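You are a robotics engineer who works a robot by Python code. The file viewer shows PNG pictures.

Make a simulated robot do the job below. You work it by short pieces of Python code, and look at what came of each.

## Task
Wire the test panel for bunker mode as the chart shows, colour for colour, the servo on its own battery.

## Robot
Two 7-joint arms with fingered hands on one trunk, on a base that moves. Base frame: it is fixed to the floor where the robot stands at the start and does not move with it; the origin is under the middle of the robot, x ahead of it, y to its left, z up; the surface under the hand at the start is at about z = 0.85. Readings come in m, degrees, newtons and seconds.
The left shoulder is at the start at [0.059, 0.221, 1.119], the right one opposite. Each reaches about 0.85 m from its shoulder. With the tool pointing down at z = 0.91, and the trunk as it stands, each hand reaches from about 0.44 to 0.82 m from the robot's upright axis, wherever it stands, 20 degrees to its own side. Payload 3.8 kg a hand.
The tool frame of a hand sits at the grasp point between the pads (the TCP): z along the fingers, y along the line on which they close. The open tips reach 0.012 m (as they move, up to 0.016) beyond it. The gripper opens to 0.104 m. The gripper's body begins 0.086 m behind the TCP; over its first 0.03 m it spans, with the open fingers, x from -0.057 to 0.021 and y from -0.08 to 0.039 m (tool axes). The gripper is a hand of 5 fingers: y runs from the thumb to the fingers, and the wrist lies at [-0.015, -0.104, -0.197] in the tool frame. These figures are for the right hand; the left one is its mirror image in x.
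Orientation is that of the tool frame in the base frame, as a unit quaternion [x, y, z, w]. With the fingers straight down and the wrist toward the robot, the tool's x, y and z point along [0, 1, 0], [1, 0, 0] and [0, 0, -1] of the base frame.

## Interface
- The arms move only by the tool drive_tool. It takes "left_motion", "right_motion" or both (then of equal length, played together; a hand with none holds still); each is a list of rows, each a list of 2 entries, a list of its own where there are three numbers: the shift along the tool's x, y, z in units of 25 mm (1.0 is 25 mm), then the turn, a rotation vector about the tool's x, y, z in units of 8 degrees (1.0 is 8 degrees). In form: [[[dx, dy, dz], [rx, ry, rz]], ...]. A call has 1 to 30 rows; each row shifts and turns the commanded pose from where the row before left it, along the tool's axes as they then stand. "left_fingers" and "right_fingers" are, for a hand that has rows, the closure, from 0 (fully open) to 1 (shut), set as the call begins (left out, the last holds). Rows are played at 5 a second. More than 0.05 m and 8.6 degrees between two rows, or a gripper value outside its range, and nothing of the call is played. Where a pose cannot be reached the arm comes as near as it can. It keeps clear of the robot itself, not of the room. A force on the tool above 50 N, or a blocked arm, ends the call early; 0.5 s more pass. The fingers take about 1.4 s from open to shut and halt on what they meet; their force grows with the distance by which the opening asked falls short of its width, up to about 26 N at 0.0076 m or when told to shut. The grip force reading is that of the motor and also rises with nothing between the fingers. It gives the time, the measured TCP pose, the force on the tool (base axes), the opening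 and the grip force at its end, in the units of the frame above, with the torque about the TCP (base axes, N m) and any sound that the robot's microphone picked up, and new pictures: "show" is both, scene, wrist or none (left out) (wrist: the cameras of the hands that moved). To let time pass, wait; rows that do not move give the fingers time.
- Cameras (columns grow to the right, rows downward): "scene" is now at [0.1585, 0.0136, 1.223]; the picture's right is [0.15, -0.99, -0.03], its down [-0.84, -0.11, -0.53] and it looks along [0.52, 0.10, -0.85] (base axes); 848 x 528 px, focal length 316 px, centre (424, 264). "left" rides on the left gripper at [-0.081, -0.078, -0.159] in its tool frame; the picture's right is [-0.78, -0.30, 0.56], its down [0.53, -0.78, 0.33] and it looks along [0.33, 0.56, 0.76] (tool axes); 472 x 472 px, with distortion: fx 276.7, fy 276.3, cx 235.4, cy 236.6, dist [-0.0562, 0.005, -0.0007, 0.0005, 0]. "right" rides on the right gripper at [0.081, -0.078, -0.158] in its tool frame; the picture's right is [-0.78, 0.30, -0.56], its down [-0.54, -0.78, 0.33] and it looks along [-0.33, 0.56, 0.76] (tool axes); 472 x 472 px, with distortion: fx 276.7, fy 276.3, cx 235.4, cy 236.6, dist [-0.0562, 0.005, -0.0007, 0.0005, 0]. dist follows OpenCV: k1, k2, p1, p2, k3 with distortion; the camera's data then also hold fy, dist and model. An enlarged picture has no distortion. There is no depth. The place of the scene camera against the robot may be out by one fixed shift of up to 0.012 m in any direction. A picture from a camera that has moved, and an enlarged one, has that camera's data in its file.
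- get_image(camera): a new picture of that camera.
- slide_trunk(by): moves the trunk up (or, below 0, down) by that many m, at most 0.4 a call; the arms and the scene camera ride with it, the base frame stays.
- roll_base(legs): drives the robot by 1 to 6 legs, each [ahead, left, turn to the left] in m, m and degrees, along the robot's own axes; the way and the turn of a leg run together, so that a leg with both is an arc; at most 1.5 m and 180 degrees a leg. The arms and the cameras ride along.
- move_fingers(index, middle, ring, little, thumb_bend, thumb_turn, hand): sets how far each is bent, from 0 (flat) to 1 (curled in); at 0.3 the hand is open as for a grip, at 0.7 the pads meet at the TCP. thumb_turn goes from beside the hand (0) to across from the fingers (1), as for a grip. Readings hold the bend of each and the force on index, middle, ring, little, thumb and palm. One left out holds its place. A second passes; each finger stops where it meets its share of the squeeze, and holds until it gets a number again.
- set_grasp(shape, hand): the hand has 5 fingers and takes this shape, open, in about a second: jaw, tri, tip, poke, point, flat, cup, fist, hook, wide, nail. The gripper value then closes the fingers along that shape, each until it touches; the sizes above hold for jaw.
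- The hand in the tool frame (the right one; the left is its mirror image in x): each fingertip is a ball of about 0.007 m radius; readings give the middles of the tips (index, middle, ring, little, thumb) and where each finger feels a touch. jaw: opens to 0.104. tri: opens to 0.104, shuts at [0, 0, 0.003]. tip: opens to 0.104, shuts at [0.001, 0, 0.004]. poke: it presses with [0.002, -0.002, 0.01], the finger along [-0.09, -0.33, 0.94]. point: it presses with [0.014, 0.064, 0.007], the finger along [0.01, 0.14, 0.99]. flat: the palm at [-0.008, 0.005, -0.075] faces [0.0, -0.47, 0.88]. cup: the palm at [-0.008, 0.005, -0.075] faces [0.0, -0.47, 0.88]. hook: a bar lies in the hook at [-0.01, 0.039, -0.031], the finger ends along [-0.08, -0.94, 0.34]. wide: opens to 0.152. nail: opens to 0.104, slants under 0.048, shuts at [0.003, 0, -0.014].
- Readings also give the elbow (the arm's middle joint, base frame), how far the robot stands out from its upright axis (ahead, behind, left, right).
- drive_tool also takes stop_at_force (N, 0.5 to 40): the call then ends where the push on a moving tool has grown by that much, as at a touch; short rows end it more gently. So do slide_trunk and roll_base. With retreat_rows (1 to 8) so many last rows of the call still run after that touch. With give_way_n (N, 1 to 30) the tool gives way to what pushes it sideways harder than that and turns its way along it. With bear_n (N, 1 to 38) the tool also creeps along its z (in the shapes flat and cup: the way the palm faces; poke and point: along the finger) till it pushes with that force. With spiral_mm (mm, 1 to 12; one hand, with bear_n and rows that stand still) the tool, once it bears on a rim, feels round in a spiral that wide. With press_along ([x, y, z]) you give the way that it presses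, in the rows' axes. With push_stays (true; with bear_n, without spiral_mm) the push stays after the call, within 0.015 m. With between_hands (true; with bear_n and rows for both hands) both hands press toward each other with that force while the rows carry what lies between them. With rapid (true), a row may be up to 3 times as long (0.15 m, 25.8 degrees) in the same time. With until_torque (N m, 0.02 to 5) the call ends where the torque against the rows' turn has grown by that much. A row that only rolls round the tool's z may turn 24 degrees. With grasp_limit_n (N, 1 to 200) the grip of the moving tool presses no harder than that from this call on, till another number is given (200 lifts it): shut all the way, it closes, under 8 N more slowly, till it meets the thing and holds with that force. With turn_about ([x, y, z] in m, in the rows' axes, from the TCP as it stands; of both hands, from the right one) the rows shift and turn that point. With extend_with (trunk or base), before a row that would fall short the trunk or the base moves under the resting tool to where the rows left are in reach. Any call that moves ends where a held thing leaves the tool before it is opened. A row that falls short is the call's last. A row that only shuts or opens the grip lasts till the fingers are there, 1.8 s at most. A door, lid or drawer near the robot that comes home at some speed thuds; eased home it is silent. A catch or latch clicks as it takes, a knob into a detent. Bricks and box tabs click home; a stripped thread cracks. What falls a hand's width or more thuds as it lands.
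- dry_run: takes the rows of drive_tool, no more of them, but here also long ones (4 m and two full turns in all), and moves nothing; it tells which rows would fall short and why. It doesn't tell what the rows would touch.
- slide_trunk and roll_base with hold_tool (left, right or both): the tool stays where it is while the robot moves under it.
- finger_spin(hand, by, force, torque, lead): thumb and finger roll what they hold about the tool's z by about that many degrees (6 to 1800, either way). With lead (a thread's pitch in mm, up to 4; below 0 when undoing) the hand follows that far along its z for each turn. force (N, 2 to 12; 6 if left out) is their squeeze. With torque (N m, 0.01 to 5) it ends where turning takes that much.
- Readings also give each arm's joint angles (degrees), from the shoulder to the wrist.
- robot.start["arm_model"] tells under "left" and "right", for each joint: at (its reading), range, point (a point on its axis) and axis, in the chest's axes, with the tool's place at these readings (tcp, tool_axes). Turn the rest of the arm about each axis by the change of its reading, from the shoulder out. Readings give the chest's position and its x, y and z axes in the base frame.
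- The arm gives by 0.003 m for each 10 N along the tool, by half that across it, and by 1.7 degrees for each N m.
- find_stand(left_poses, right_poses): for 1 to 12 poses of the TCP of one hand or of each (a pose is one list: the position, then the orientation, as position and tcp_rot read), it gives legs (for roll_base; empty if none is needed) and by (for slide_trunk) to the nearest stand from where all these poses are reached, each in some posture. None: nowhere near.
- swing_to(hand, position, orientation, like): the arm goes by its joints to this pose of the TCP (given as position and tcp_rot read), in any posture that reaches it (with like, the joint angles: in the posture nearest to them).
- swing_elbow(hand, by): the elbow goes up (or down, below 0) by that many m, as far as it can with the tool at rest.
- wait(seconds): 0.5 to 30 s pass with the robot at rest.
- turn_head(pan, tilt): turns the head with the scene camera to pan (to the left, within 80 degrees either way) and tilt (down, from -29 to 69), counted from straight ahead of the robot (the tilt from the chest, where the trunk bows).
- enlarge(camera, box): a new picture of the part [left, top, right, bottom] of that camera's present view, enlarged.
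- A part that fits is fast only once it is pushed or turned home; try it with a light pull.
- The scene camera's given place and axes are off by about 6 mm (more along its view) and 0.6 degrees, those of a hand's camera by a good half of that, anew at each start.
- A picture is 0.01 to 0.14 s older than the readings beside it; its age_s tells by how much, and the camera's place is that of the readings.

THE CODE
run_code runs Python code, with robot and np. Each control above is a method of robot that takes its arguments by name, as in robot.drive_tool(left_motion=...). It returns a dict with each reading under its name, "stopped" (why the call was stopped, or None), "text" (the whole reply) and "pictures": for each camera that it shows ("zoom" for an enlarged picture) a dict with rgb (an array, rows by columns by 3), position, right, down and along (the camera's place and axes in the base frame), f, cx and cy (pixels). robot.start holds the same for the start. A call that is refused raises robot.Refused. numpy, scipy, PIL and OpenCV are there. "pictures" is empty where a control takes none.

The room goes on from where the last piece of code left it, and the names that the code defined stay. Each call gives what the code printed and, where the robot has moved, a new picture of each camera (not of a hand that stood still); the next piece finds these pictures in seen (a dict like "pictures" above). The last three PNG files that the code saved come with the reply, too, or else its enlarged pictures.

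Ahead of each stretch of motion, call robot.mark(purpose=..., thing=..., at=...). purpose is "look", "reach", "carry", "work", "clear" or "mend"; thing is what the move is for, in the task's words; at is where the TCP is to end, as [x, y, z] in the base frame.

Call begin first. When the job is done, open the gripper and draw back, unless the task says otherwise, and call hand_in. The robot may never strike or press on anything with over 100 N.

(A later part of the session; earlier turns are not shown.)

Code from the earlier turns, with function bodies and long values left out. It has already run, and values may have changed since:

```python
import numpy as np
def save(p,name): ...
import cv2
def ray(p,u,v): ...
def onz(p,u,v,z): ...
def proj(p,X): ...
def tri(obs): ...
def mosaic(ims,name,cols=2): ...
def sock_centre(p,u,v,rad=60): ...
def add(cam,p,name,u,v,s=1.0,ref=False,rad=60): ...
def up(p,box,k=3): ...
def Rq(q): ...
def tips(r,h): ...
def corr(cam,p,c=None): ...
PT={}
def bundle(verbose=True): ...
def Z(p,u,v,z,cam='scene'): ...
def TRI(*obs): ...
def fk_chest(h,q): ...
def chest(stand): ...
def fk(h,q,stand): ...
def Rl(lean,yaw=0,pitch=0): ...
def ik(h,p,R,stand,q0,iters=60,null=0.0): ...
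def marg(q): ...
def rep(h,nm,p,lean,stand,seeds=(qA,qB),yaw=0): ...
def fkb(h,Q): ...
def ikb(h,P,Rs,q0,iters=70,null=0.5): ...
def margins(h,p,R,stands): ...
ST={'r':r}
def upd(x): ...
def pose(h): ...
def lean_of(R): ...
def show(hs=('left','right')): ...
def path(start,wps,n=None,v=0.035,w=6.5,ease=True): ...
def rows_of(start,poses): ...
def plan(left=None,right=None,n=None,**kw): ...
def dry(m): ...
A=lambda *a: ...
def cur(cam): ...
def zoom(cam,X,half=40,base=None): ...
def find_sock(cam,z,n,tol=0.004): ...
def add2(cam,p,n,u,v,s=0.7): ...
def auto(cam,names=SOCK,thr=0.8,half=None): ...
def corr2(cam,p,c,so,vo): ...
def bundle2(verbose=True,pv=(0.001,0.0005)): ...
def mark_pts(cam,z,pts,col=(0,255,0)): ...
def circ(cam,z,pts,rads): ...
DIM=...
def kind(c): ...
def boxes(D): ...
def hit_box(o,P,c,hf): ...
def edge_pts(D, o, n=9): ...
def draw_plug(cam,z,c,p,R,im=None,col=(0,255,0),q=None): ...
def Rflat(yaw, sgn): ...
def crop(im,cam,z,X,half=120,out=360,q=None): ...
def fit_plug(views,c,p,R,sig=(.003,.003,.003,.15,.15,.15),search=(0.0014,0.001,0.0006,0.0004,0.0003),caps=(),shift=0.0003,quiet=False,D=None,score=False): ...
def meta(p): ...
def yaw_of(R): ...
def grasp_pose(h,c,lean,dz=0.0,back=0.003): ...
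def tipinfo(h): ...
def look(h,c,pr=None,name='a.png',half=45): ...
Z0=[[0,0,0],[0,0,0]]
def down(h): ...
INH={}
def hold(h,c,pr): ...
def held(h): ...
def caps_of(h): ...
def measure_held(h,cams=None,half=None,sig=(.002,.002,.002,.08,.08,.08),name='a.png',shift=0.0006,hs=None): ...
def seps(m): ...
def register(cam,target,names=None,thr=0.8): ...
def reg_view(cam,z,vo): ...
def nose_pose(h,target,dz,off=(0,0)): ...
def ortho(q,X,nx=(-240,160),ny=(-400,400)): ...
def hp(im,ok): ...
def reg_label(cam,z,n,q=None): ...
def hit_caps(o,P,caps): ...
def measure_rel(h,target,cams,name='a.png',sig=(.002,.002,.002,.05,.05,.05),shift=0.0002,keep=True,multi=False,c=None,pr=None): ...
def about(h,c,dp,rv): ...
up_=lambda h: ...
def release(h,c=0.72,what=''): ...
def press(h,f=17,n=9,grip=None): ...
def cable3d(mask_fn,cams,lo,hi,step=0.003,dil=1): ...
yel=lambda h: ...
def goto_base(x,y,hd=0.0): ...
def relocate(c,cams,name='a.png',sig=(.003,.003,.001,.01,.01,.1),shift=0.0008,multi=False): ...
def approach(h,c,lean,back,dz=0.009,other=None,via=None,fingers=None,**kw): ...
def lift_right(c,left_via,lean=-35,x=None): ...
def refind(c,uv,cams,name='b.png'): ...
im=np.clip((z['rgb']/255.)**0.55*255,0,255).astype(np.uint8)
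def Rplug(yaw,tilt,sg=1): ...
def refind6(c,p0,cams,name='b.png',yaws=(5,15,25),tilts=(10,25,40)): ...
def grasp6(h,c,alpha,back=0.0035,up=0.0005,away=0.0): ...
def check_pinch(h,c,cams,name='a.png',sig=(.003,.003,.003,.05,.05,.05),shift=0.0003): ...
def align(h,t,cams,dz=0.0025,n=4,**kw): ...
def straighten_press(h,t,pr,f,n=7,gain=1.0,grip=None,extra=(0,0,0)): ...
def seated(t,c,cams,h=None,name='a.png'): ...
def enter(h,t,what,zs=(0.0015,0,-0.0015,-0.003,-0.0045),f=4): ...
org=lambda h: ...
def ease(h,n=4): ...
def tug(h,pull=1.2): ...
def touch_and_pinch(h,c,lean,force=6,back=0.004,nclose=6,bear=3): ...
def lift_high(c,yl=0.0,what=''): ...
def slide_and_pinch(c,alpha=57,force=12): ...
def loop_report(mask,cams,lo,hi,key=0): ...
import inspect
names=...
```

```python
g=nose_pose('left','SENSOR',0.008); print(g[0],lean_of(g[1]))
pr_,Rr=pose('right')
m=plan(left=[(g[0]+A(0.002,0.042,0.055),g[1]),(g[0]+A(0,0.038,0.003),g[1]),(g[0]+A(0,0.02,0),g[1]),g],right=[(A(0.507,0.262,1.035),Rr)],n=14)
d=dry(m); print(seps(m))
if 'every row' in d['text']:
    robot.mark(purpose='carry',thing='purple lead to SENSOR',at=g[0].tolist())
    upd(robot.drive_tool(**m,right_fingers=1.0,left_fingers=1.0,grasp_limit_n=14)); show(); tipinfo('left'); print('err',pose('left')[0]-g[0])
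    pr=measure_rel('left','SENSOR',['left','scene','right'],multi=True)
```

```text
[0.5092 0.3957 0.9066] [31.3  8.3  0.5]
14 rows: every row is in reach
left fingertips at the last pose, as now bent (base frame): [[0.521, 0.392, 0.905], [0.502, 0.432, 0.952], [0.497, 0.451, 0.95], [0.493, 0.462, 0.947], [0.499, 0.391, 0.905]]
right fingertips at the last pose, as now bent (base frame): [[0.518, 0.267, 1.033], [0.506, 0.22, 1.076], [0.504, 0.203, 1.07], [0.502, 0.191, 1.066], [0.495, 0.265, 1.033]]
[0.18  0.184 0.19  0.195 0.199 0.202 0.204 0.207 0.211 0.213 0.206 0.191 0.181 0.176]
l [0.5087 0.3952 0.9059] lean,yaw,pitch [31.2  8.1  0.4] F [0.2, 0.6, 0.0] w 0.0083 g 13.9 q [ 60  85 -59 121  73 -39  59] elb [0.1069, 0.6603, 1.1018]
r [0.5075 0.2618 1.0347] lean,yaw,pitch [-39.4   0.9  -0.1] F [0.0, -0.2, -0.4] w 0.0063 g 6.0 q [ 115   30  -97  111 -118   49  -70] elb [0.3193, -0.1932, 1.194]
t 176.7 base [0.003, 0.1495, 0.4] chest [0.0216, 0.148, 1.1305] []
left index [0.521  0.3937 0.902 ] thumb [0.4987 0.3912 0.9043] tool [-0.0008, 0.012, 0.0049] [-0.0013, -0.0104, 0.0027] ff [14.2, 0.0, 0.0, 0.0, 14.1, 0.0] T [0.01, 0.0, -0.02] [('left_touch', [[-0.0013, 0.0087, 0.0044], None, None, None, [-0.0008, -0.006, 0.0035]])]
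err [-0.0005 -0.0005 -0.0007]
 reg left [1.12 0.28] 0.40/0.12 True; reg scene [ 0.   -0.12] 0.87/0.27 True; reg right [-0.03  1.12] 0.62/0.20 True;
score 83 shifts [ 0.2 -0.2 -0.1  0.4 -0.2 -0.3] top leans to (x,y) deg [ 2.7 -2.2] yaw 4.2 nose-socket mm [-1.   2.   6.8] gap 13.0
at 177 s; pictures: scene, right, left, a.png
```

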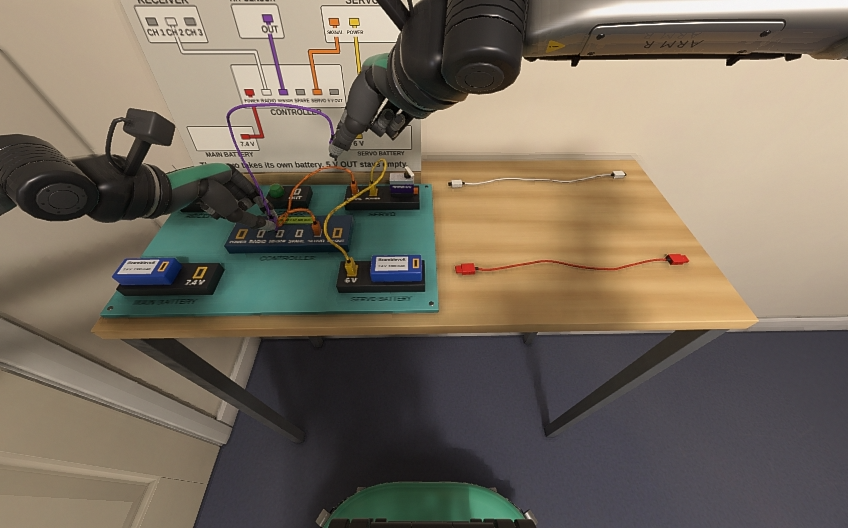

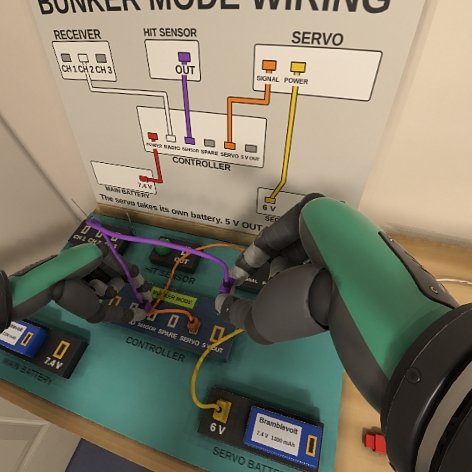

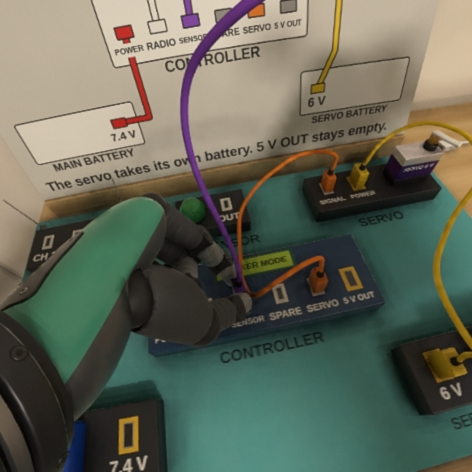

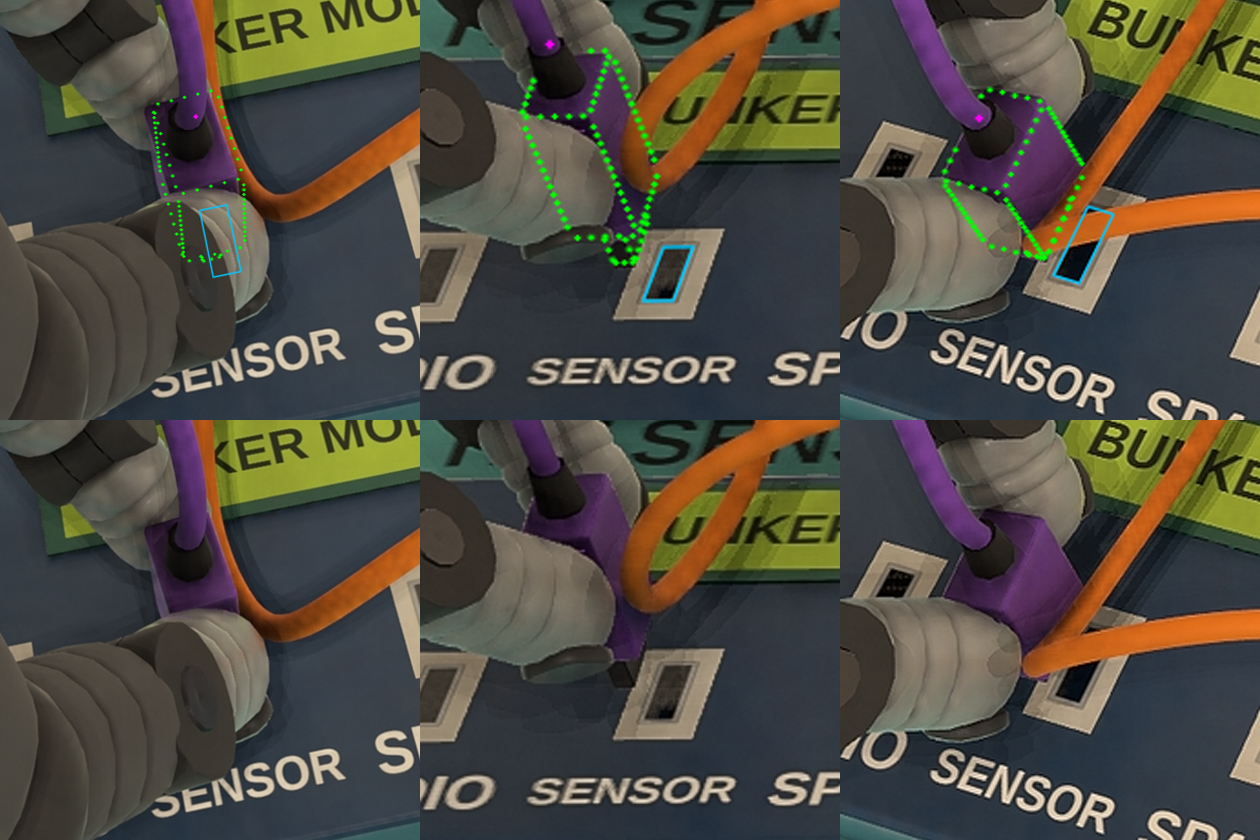

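```python
pr=align('left','SENSOR',['left','scene','right'],dz=0.0025,n=3)
```

```text
[33.8  4.  -1.9]
l [0.5102 0.3945 0.901 ] lean,yaw,pitch [34.1  4.3 -1.6] F [0.0, -0.3, 0.0] w 0.0083 g 14.1 q [ 59  86 -60 119  80 -32  50] elb [0.101, 0.6639, 1.1058]
t 177.7 base [0.003, 0.1495, 0.4] chest [0.0216, 0.148, 1.1305] []
err [ 0.0011  0.0003 -0.0003]
 reg left [0.47 1.14] 0.41/0.12 True; reg scene [ 0.   -0.12] 0.81/0.25 True; reg right [-0.02  1.  ] 0.57/0.17 True;
score 105 shifts [ 0.  -0.   0.   0.1 -0.  -0.1] top leans to (x,y) deg [0.5 0.4] yaw 1.3 nose-socket mm [1.3 0.5 2. ] gap 8.2
at 178 s; pictures: scene, left, a.png
```

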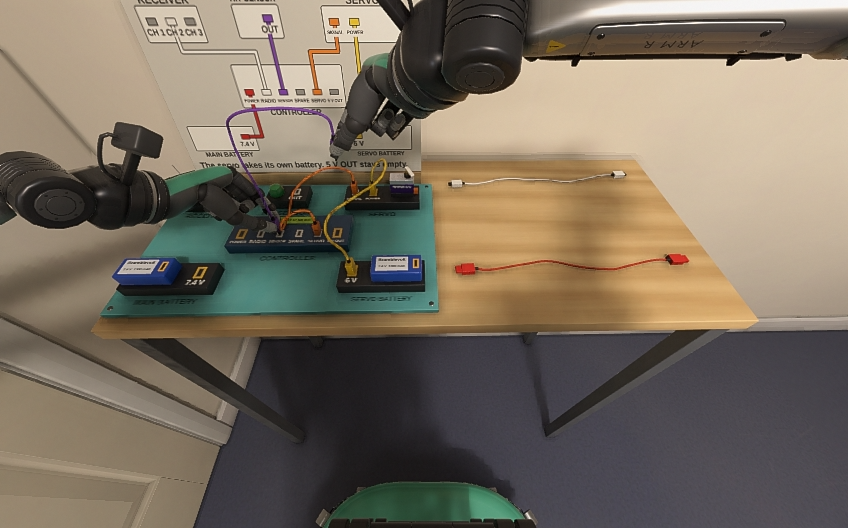

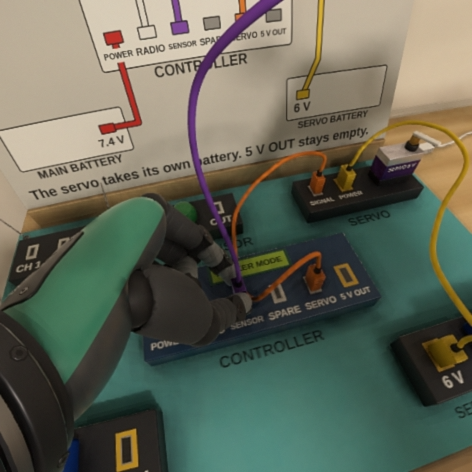

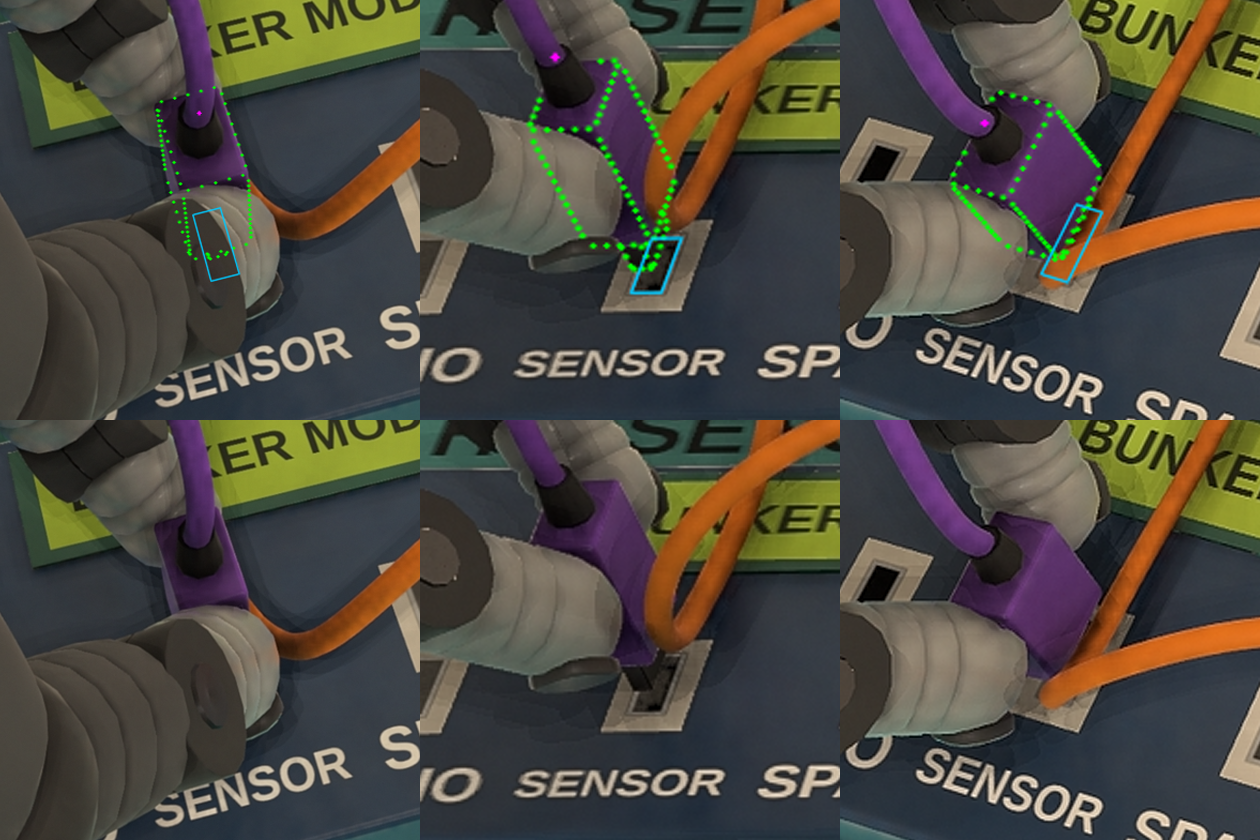

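```python
X=PT['SENSOR']+A(0.003,-0.004,0.008)
vs=[(c,zoom(c,X,44 if c=='scene' else 42)) for c in ['left','scene','right']]
G=np.stack(np.meshgrid(np.arange(0.495,0.55,0.0006),np.arange(0.37,0.40,0.0006),np.arange(0.876,0.915,0.0006),indexing='ij'),-1).reshape(-1,3); ok=np.ones(len(G),bool)
for cam,z in vs:
    m_=cv2.dilate(org(cv2.cvtColor(z['rgb'],cv2.COLOR_RGB2HSV)).astype(np.uint8),np.ones((5,5))); uv=np.round(proj(corr(cam,z),G)).astype(int); H,W=m_.shape
    ins=(uv[:,0]>=0)&(uv[:,0]<W)&(uv[:,1]>=0)&(uv[:,1]<H); v=np.zeros(len(G),bool); v[ins]=m_[uv[ins,1],uv[ins,0]]>0; ok&=v
C=G[ok]; out=[]
while len(C):
    c=C[0]; d=np.linalg.norm(C-c,axis=1)<0.005; out.append(np.median(C[d],0)); C=C[~d]
print(np.round((np.array(out)-PT['SENSOR'])*1000,1))
mosaic([z for c,z in vs],'a.png',2)
```

```text
[[-10.4 -17.7  35.5]
 [-10.4 -15.3  31.3]
 [ -9.8 -12.9  26.5]
 [ -8.6 -11.1  21.7]
 [ -8.  -17.7  31.3]
 [ -6.8 -16.5  26.5]
 [ -6.2  -9.9  18.1]
 [ -5.  -15.3  21.7]
 [ -4.4  -9.3  13.9]
 [ -4.1 -14.1  17.5]
 [ -4.4 -18.9  24.7]
 [ -1.4  -6.3  10.3]
 [  2.2  -5.7   7.9]
 [  4.   -4.5   7.9]
 [  4.6  -5.1   4.9]
 [ 37.6  -5.1   7.3]
 [ 38.8  -5.1   4.3]]
at 178 s; pictures: a.png
```

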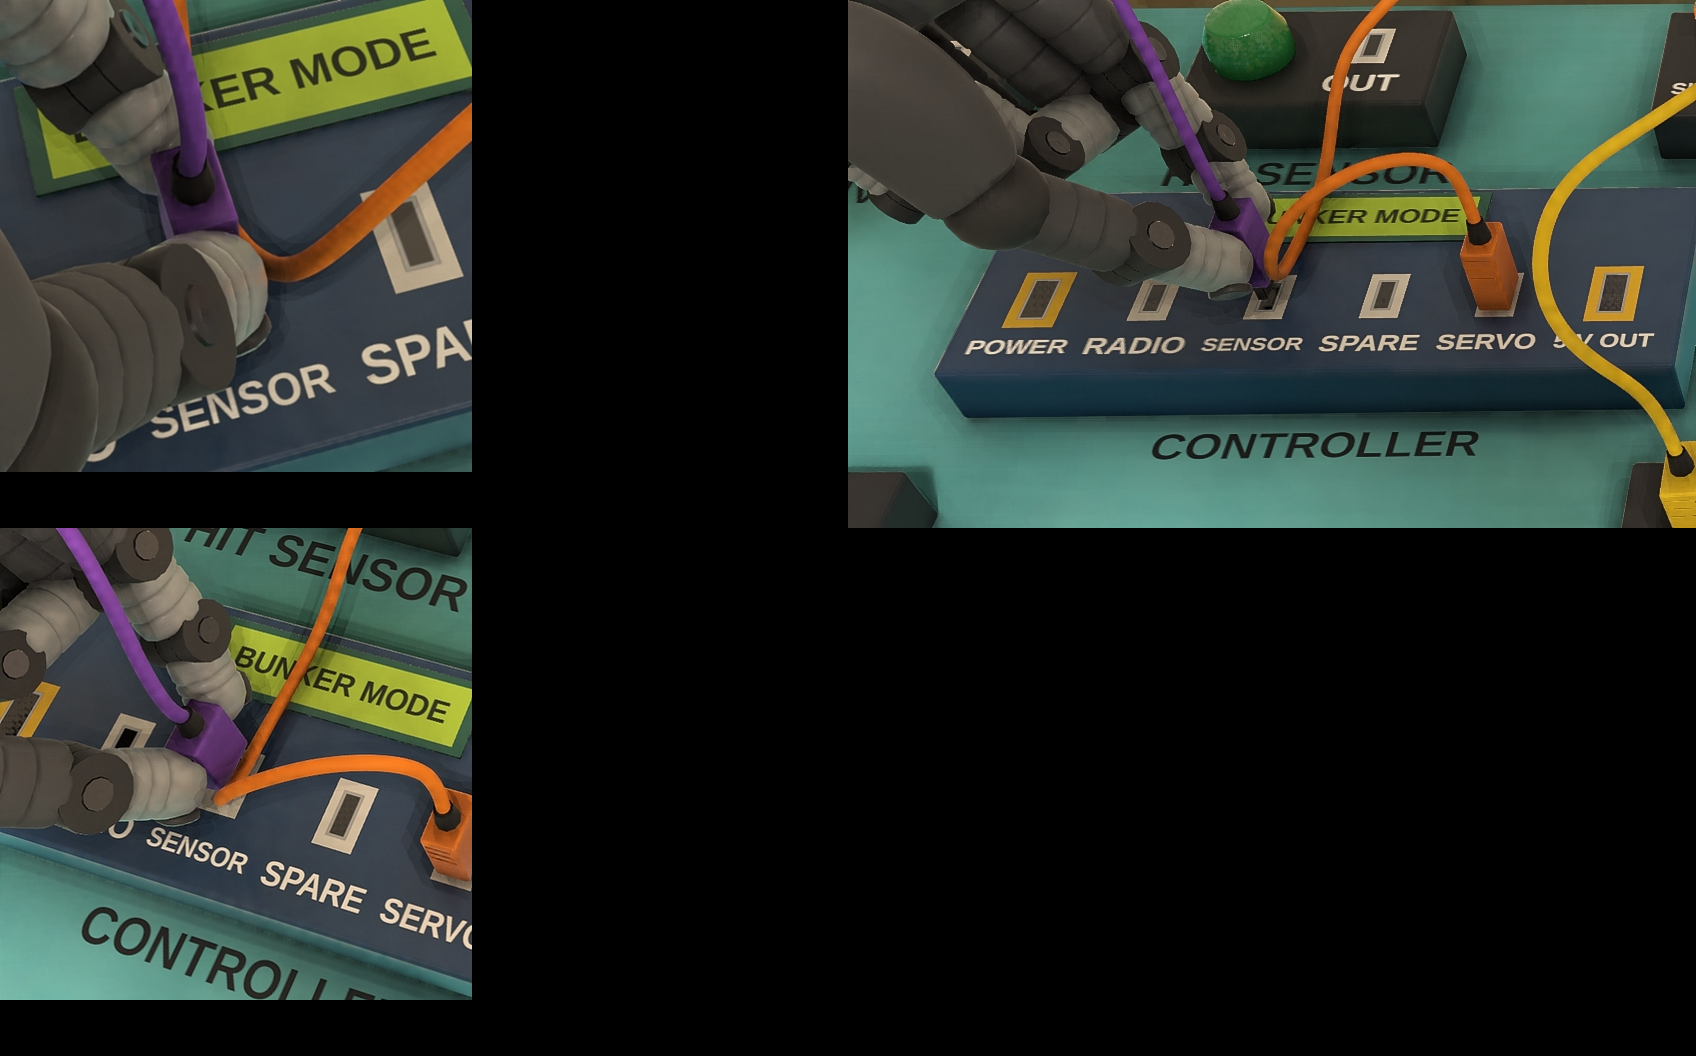

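```python
enter('left','SENSOR','purple plug into SENSOR')
pr=measure_rel('left','SENSOR',['left','scene','right'],multi=True)
```

```text
STOPPED: stopped in row 5 (left hand): the force on the tool changed by as much as was asked; the commanded pose now lies on the row's line, as far along as the tool got
l [0.5087 0.3927 0.8988] lean,yaw,pitch [33.5  3.4 -2.3] F [-0.1, 0.4, 1.6] w 0.0083 g 13.9 q [ 58  86 -60 119  80 -31  48] elb [0.1036, 0.6597, 1.1003]
t 179.4 base [0.003, 0.1495, 0.4] chest [0.0213, 0.1479, 1.1305] []
left index [0.521  0.3901 0.8956] thumb [0.4985 0.3895 0.8969] tool [-0.0008, 0.012, 0.0049] [-0.0013, -0.0104, 0.0027] ff [14.2, 0.0, 0.0, 0.0, 14.3, 0.1] T [0.01, -0.01, -0.01] [('left_touch', [[-0.0008, 0.0081, 0.004], None, None, None, [-0.0008, -0.0053, 0.0033]])]
moved [-0.0015 -0.0018 -0.0022]
 reg left [0.22 1.38] 0.34/0.11 True; reg scene [0. 0.] 0.76/0.22 True; reg right [-0.02  1.  ] 0.54/0.20 True;
score 84 shifts [-0.   0.  -0.   0.   0.1 -0. ] top leans to (x,y) deg [ 1.2 -1. ] yaw 1.0 nose-socket mm [-0.6 -0.1 -0.6] gap 5.6
at 179 s; pictures: scene, a.png
```

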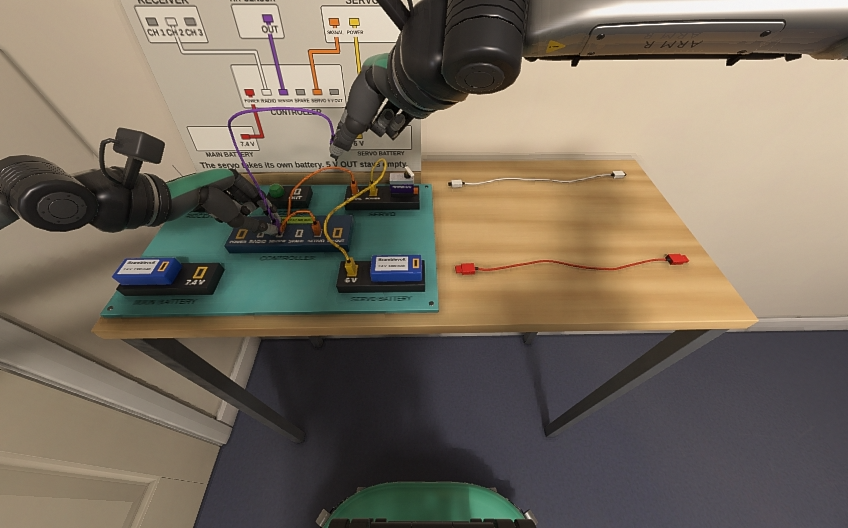

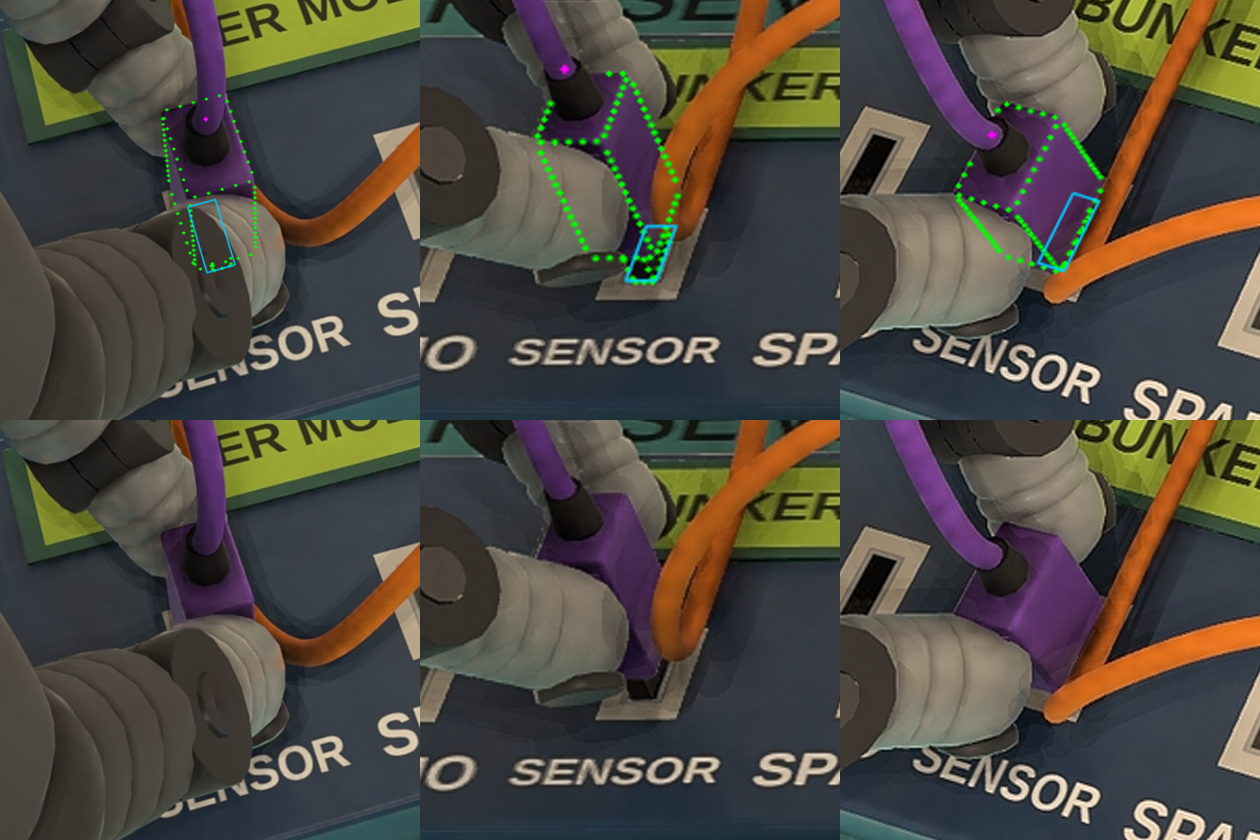

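```python
straighten_press('left','SENSOR',pr,12,n=8,extra=(0.0004,0,0))
pr=measure_rel('left','SENSOR',['left','scene','right'],multi=True)
```

```text
l [0.5089 0.3926 0.8911] lean,yaw,pitch [33.7  2.5 -3.4] F [0.4, 1.6, 7.3] w 0.0087 g 13.7 q [ 57  86 -61 119  81 -29  46] elb [0.0992, 0.6579, 1.1048]
t 181.4 base [0.003, 0.1495, 0.4] chest [0.021, 0.148, 1.1309] ['heard: snap']
left index [0.5224 0.3904 0.8895] thumb [0.5    0.3887 0.8903] tool [-0.001, 0.0133, 0.0036] [-0.0028, -0.0091, 0.0022] ff [14.7, 0.0, 0.0, 0.0, 15.2, 0.0] T [-0.02, 0.0, 0.01] [('left_touch', [[-0.0011, 0.0087, 0.0039], None, None, None, [-0.0022, -0.0031, 0.003]])]
moved [ 0.0002 -0.0001 -0.0077] heard snap
 reg left [-0.53  1.24] 0.33/0.11 True; reg scene [-0.12 -0.13] 0.70/0.19 True; reg right [-0.01  0.37] 0.51/0.19 True;
score 76 shifts [ 0.   0.   0.1  0.1 -0.1 -0.1] top leans to (x,y) deg [ 1.8 -1.2] yaw 2.1 nose-socket mm [ 0.7  0.4 -5.5] gap 0.7
at 181 s; pictures: scene, left, a.png
```

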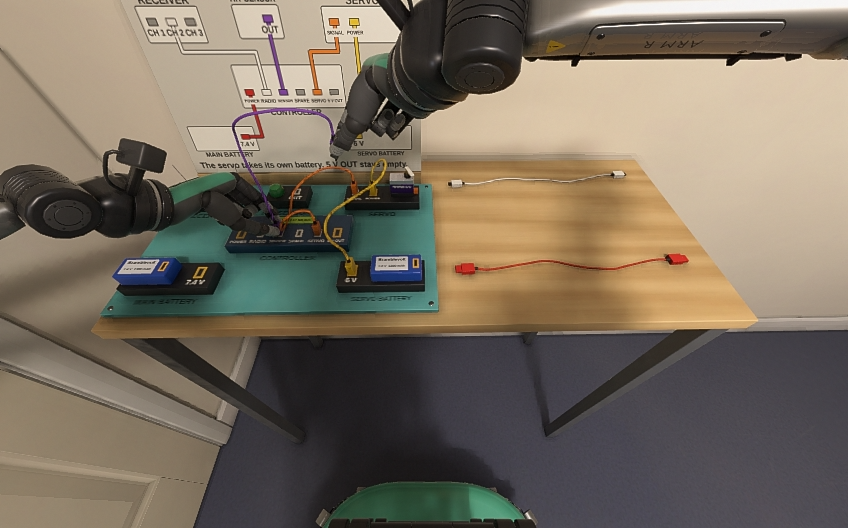

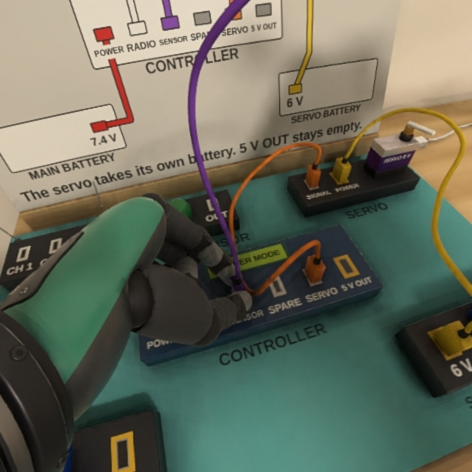

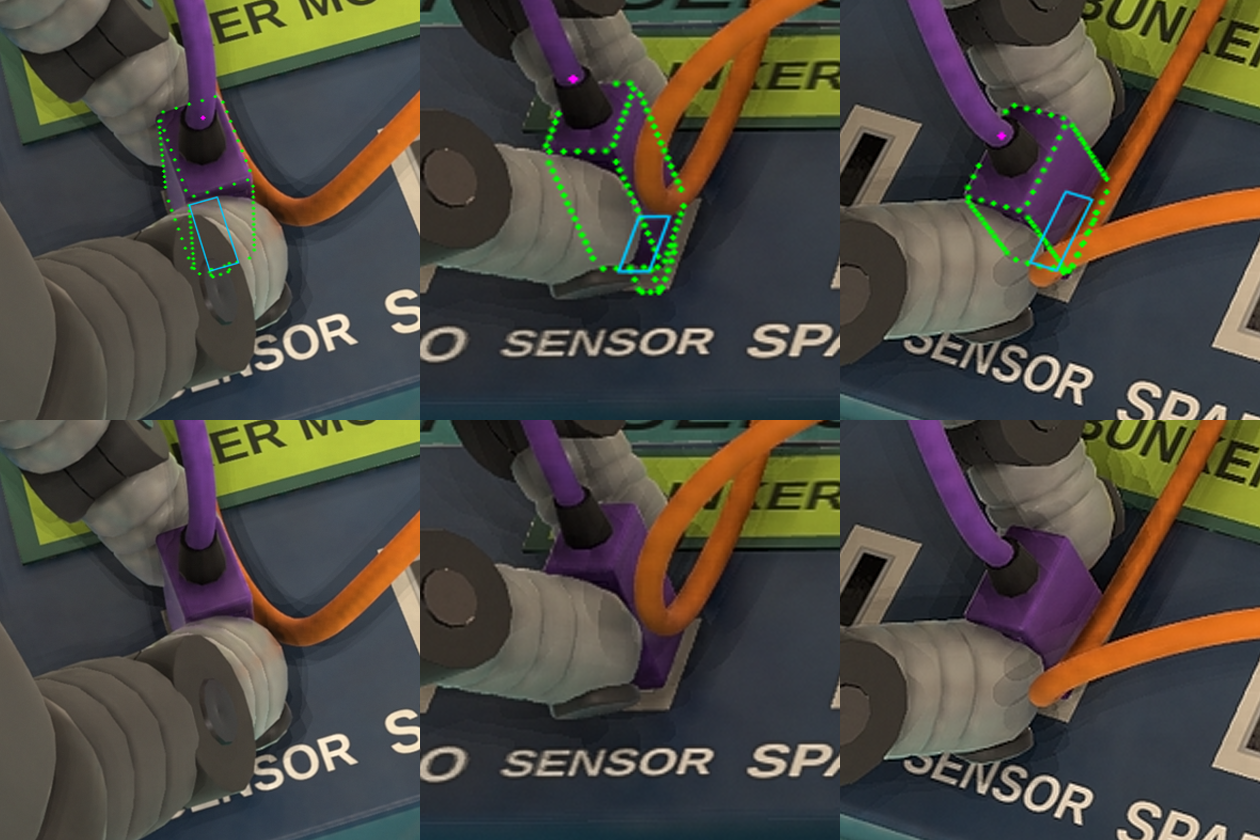

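```python
def light_pull(h,d=0.0015):
    p,R=pose(h); rows=rows_of((p,R),[(p+A(0,0,d/2),R),(p+A(0,0,d),R)])+[Z0]*2
    upd(robot.drive_tool(**{h+'_motion':rows})); r=ST['r']; print('pull %.1f mm F'%(d*1000),r[h+'_ft_force'],r.get(h+'_mean force'),'moved',pose(h)[0]-p,'heard',r.get('heard'))
ease('left')
F0=ST['r']['left_ft_force'][2]
light_pull('left',float(np.clip((F0+2.0)/2000,0.0012,0.0022)))
pr=seated('SENSOR','PL',['left','scene','right'],'left')
```

```text
ease F [-0.6, 0.7, 2.7] [-0.51, 0.62, 3.44] moved [-0.0018  0.0009  0.002 ] heard None
pull 2.2 mm F [0.4, 0.6, -4.2] [-1.07, -0.09, -2.8] moved [ 0.001   0.001  -0.0002] heard None
 reg left [-0.51  0.49] 0.34/0.12 True; reg scene [ 0.   -0.12] 0.71/0.19 True; reg right [ 0.38 -0.37] 0.52/0.19 True;
score 60 shifts [ 0.1 -0.   0.1  0.1 -0.2 -0.2] top leans to (x,y) deg [-2.4  0.1] yaw -4.6 nose-socket mm [ 0.6  0.1 -6. ] gap 0.2
at 183 s; pictures: scene, a.png
```

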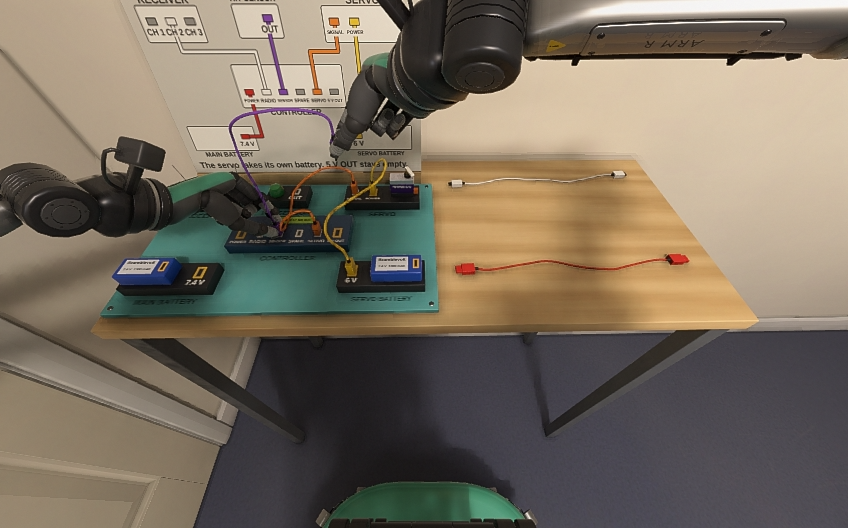

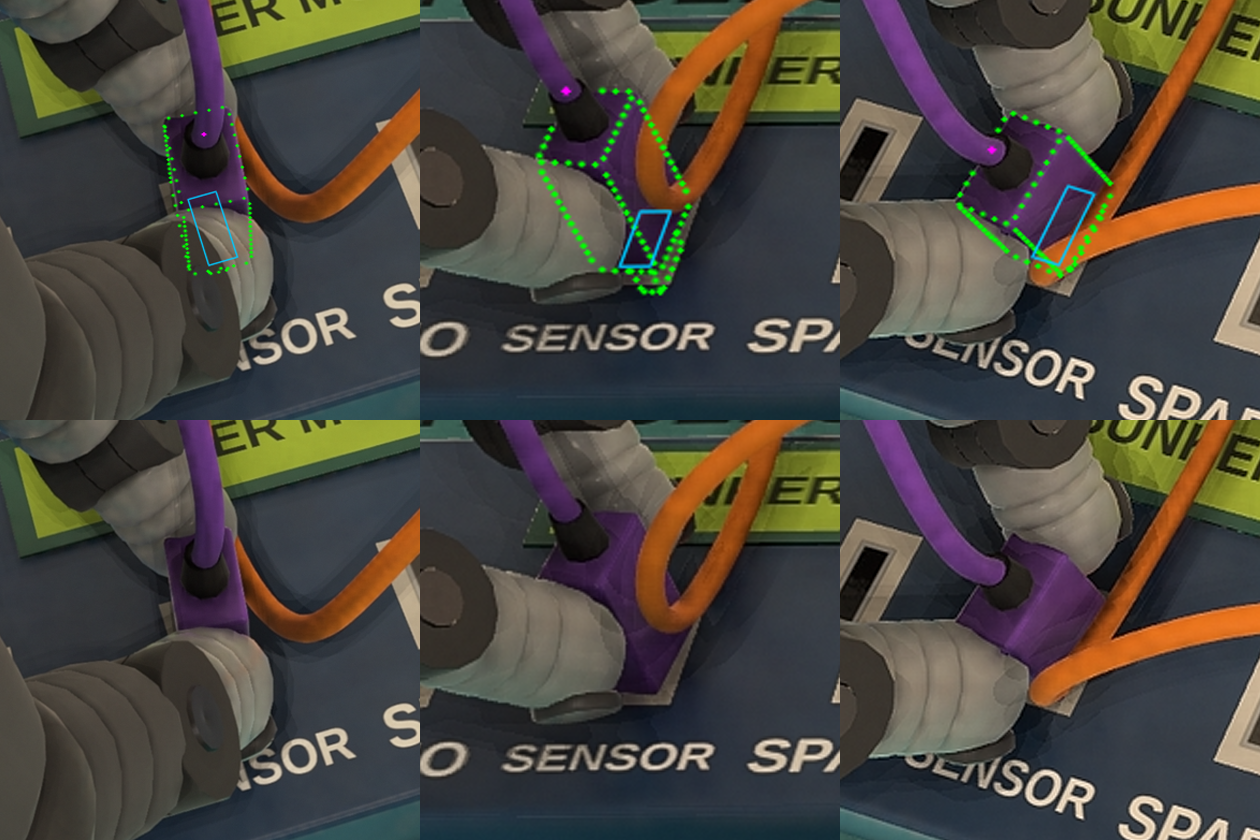

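```python
release('left',0.74,'purple plug in SENSOR')
vs=measure_held('right',['right','scene'])
g=nose_pose('right','OUT',0.008); print(g[0],lean_of(g[1]))
pl_,Rl_=pose('left')
WL_=[(pl_-Rl_[:,2]*0.025+A(0,0.008,0),Rl_),(A(0.515,0.455,0.96),Rl(24,0,0))]
m=plan(left=[WL_[0],WL_[1],WL_[1]],right=[(A(0.56,0.335,1.03),g[1]),(g[0]+A(0,0.006,0.05),g[1]),g],n=14)
d=dry(m); print(seps(m))
loop_report(org,['left','scene','right'],(0.48,0.26,0.875),(0.65,0.42,0.97))
loop_report(yel,['left','scene','right'],(0.42,0.2,0.89),(0.65,0.36,1.0))
```

```text
l [0.5099 0.3936 0.8947] lean,yaw,pitch [33.5  2.5 -3.2] F [-0.5, 0.9, -0.2] w 0.0238 g 0.1 q [ 58  86 -60 119  81 -29  46] elb [0.1019, 0.6594, 1.1039]
t 185.3 base [0.003, 0.1495, 0.4] chest [0.0201, 0.1486, 1.13] []
PR fit moved [ 0.5  0.2 -0.6] [4.1 1.6 1.2] shifts [ 0.1 -0.4 -0.   0.4] cost 4/85 score 49
plug [0.5081 0.2682 1.0286] axis [ 0.0129  0.0701 -0.9975] wide [0.9979 0.0617 0.0172] nose [0.5083 0.2693 1.0124] in tool [0.0011 0.0007 0.009 ]
[0.6142 0.3823 0.908 ] [-35.4  -1.3   0.7]
14 rows: every row is in reach
left fingertips at the last pose, as now bent (base frame): [[0.534, 0.452, 0.956], [0.51, 0.483, 0.999], [0.506, 0.501, 1.0], [0.504, 0.514, 1.0], [0.491, 0.454, 0.957]]
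right fingertips at the last pose, as now bent (base frame): [[0.626, 0.387, 0.904], [0.612, 0.343, 0.951], [0.609, 0.326, 0.946], [0.607, 0.313, 0.943], [0.603, 0.385, 0.904]]
[0.192 0.183 0.172 0.162 0.154 0.147 0.137 0.127 0.12  0.117 0.117 0.119 0.124 0.127]
[[0.498, 0.346, 0.943], [0.5, 0.362, 0.921], [0.502, 0.37, 0.911], [0.504, 0.35, 0.931], [0.501, 0.376, 0.901], [0.508, 0.328, 0.895], [0.508, 0.35, 0.925], [0.513, 0.328, 0.887], [0.51, 0.338, 0.925], [0.507, 0.359, 0.917], [0.516, 0.332, 0.911], [0.514, 0.336, 0.919], [0.518, 0.33, 0.891], [0.514, 0.344, 0.919], [0.52, 0.328, 0.883], [0.526, 0.342, 0.879], [0.56, 0.38, 0.891], [0.568, 0.38, 0.897], [0.568, 0.38, 0.887], [0.576, 0.376, 0.907], [0.581, 0.378, 0.898], [0.583, 0.368, 0.913], [0.586, 0.342, 0.937], [0.588, 0.372, 0.905], [0.59, 0.348, 0.931], [0.596, 0.352, 0.923], [0.596, 0.334, 0.935], [0.6, 0.342, 0.927], [0.602, 0.356, 0.915], [0.602, 0.32, 0.937], [0.606, 0.302, 0.933], [0.606, 0.326, 0.929], [0.606, 0.348, 0.919], [0.61, 0.309, 0.93], [0.609, 0.354, 0.911], [0.612, 0.298, 0.927], [0.616, 0.324, 0.923]]
[[0.432, 0.264, 0.894], [0.44, 0.266, 0.902], [0.442, 0.264, 0.892], [0.438, 0.272, 0.92], [0.452, 0.288, 0.95], [0.462, 0.288, 0.952], [0.475, 0.286, 0.952], [0.484, 0.281, 0.952], [0.496, 0.27, 0.954], [0.504, 0.262, 0.954]]
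at 186 s; pictures: scene, left, a.png
```

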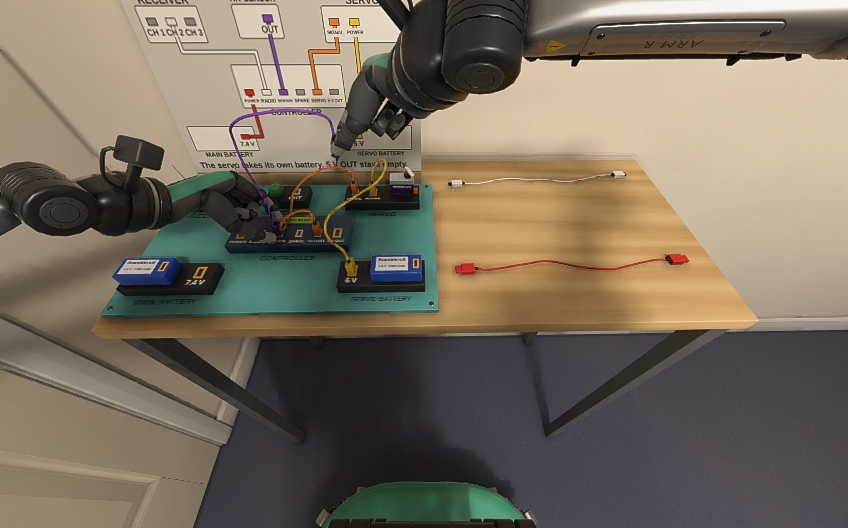

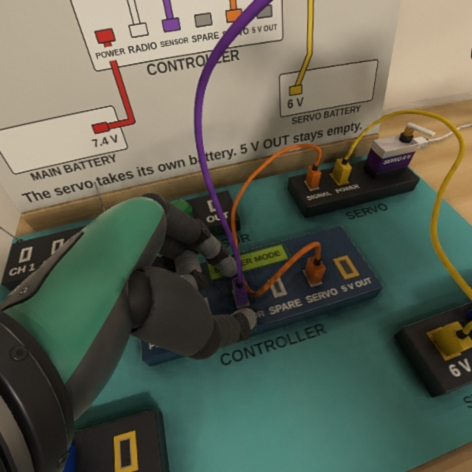

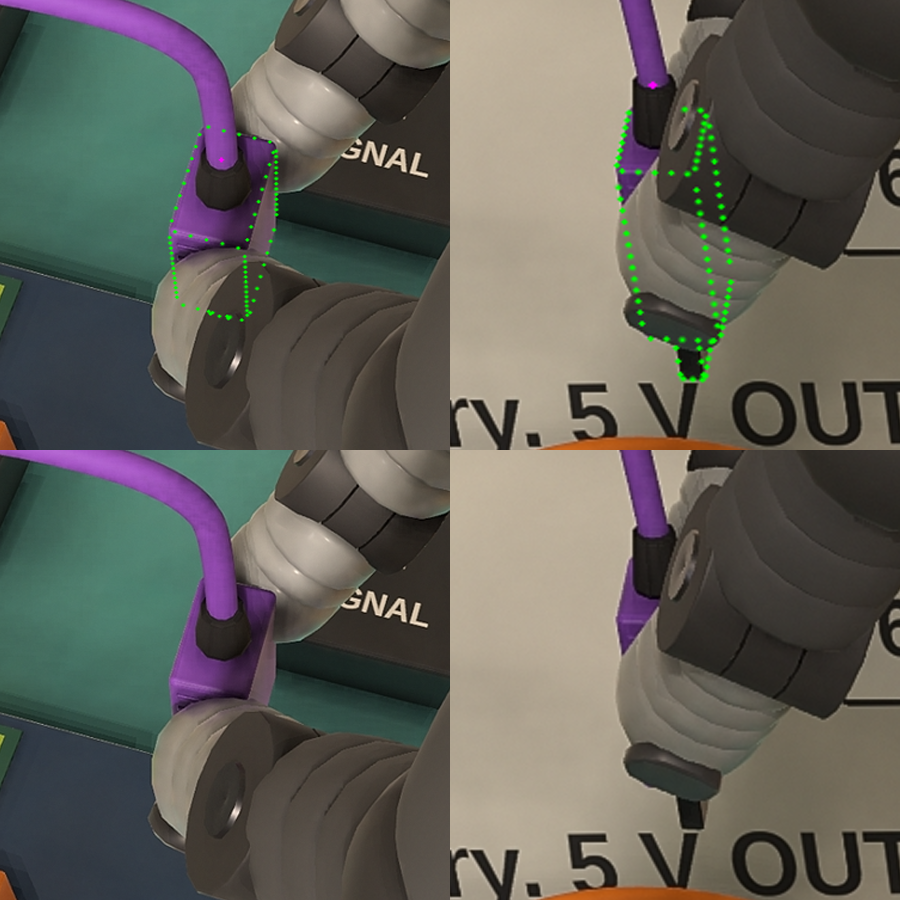

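```python
robot.mark(purpose='carry',thing='purple lead to hit sensor OUT',at=g[0].tolist())
upd(robot.drive_tool(**m)); show(); tipinfo('right'); print('err',pose('right')[0]-g[0])
pr=measure_rel('right','OUT',['right','scene','left'],multi=True)
```

```text
l [0.5138 0.4548 0.96  ] lean,yaw,pitch [24.2 -0.2 -0.1] F [-0.2, 0.4, 0.2] w 0.0238 g 0.2 q [ 64  87 -52 113  93 -50  32] elb [0.1007, 0.66, 1.1173]
r [0.6129 0.3834 0.9089] lean,yaw,pitch [-35.7  -1.5   0.7] F [-0.5, 0.7, 0.0] w 0.0032 g 6.2 q [  94   -3  -94   63 -126   45  -84] elb [0.3508, -0.0274, 1.0963]
t 188.7 base [0.003, 0.1495, 0.4] chest [0.0211, 0.1481, 1.1317] []
right index [0.6237 0.386  0.9056] thumb [0.6023 0.3862 0.906 ] tool [0.0005, 0.0108, 0.0042] [0.0003, -0.0106, 0.0039] ff [7.4, 0.0, 0.0, 0.0, 7.4, 0.0] T [-0.01, -0.04, 0.01] [('right_touch', [[0.0014, 0.006, 0.0046], None, None, None, [0.0005, -0.006, 0.0038]])]
err [-0.0013  0.0011  0.0009]
 reg right [-1.15  1.1 ] 0.33/0.10 True; reg scene [ 0.01 -0.25] 0.73/0.31 True; reg left [0.74 0.27] 0.74/0.28 True;
score 72 shifts [ 0.1  0.   0.1 -0.2 -0.1  0.2] top leans to (x,y) deg [ 0.9 -0.9] yaw -3.8 nose-socket mm [-2.2  1.1  8.6] gap 14.8
at 189 s; pictures: scene, right, left, a.png
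```

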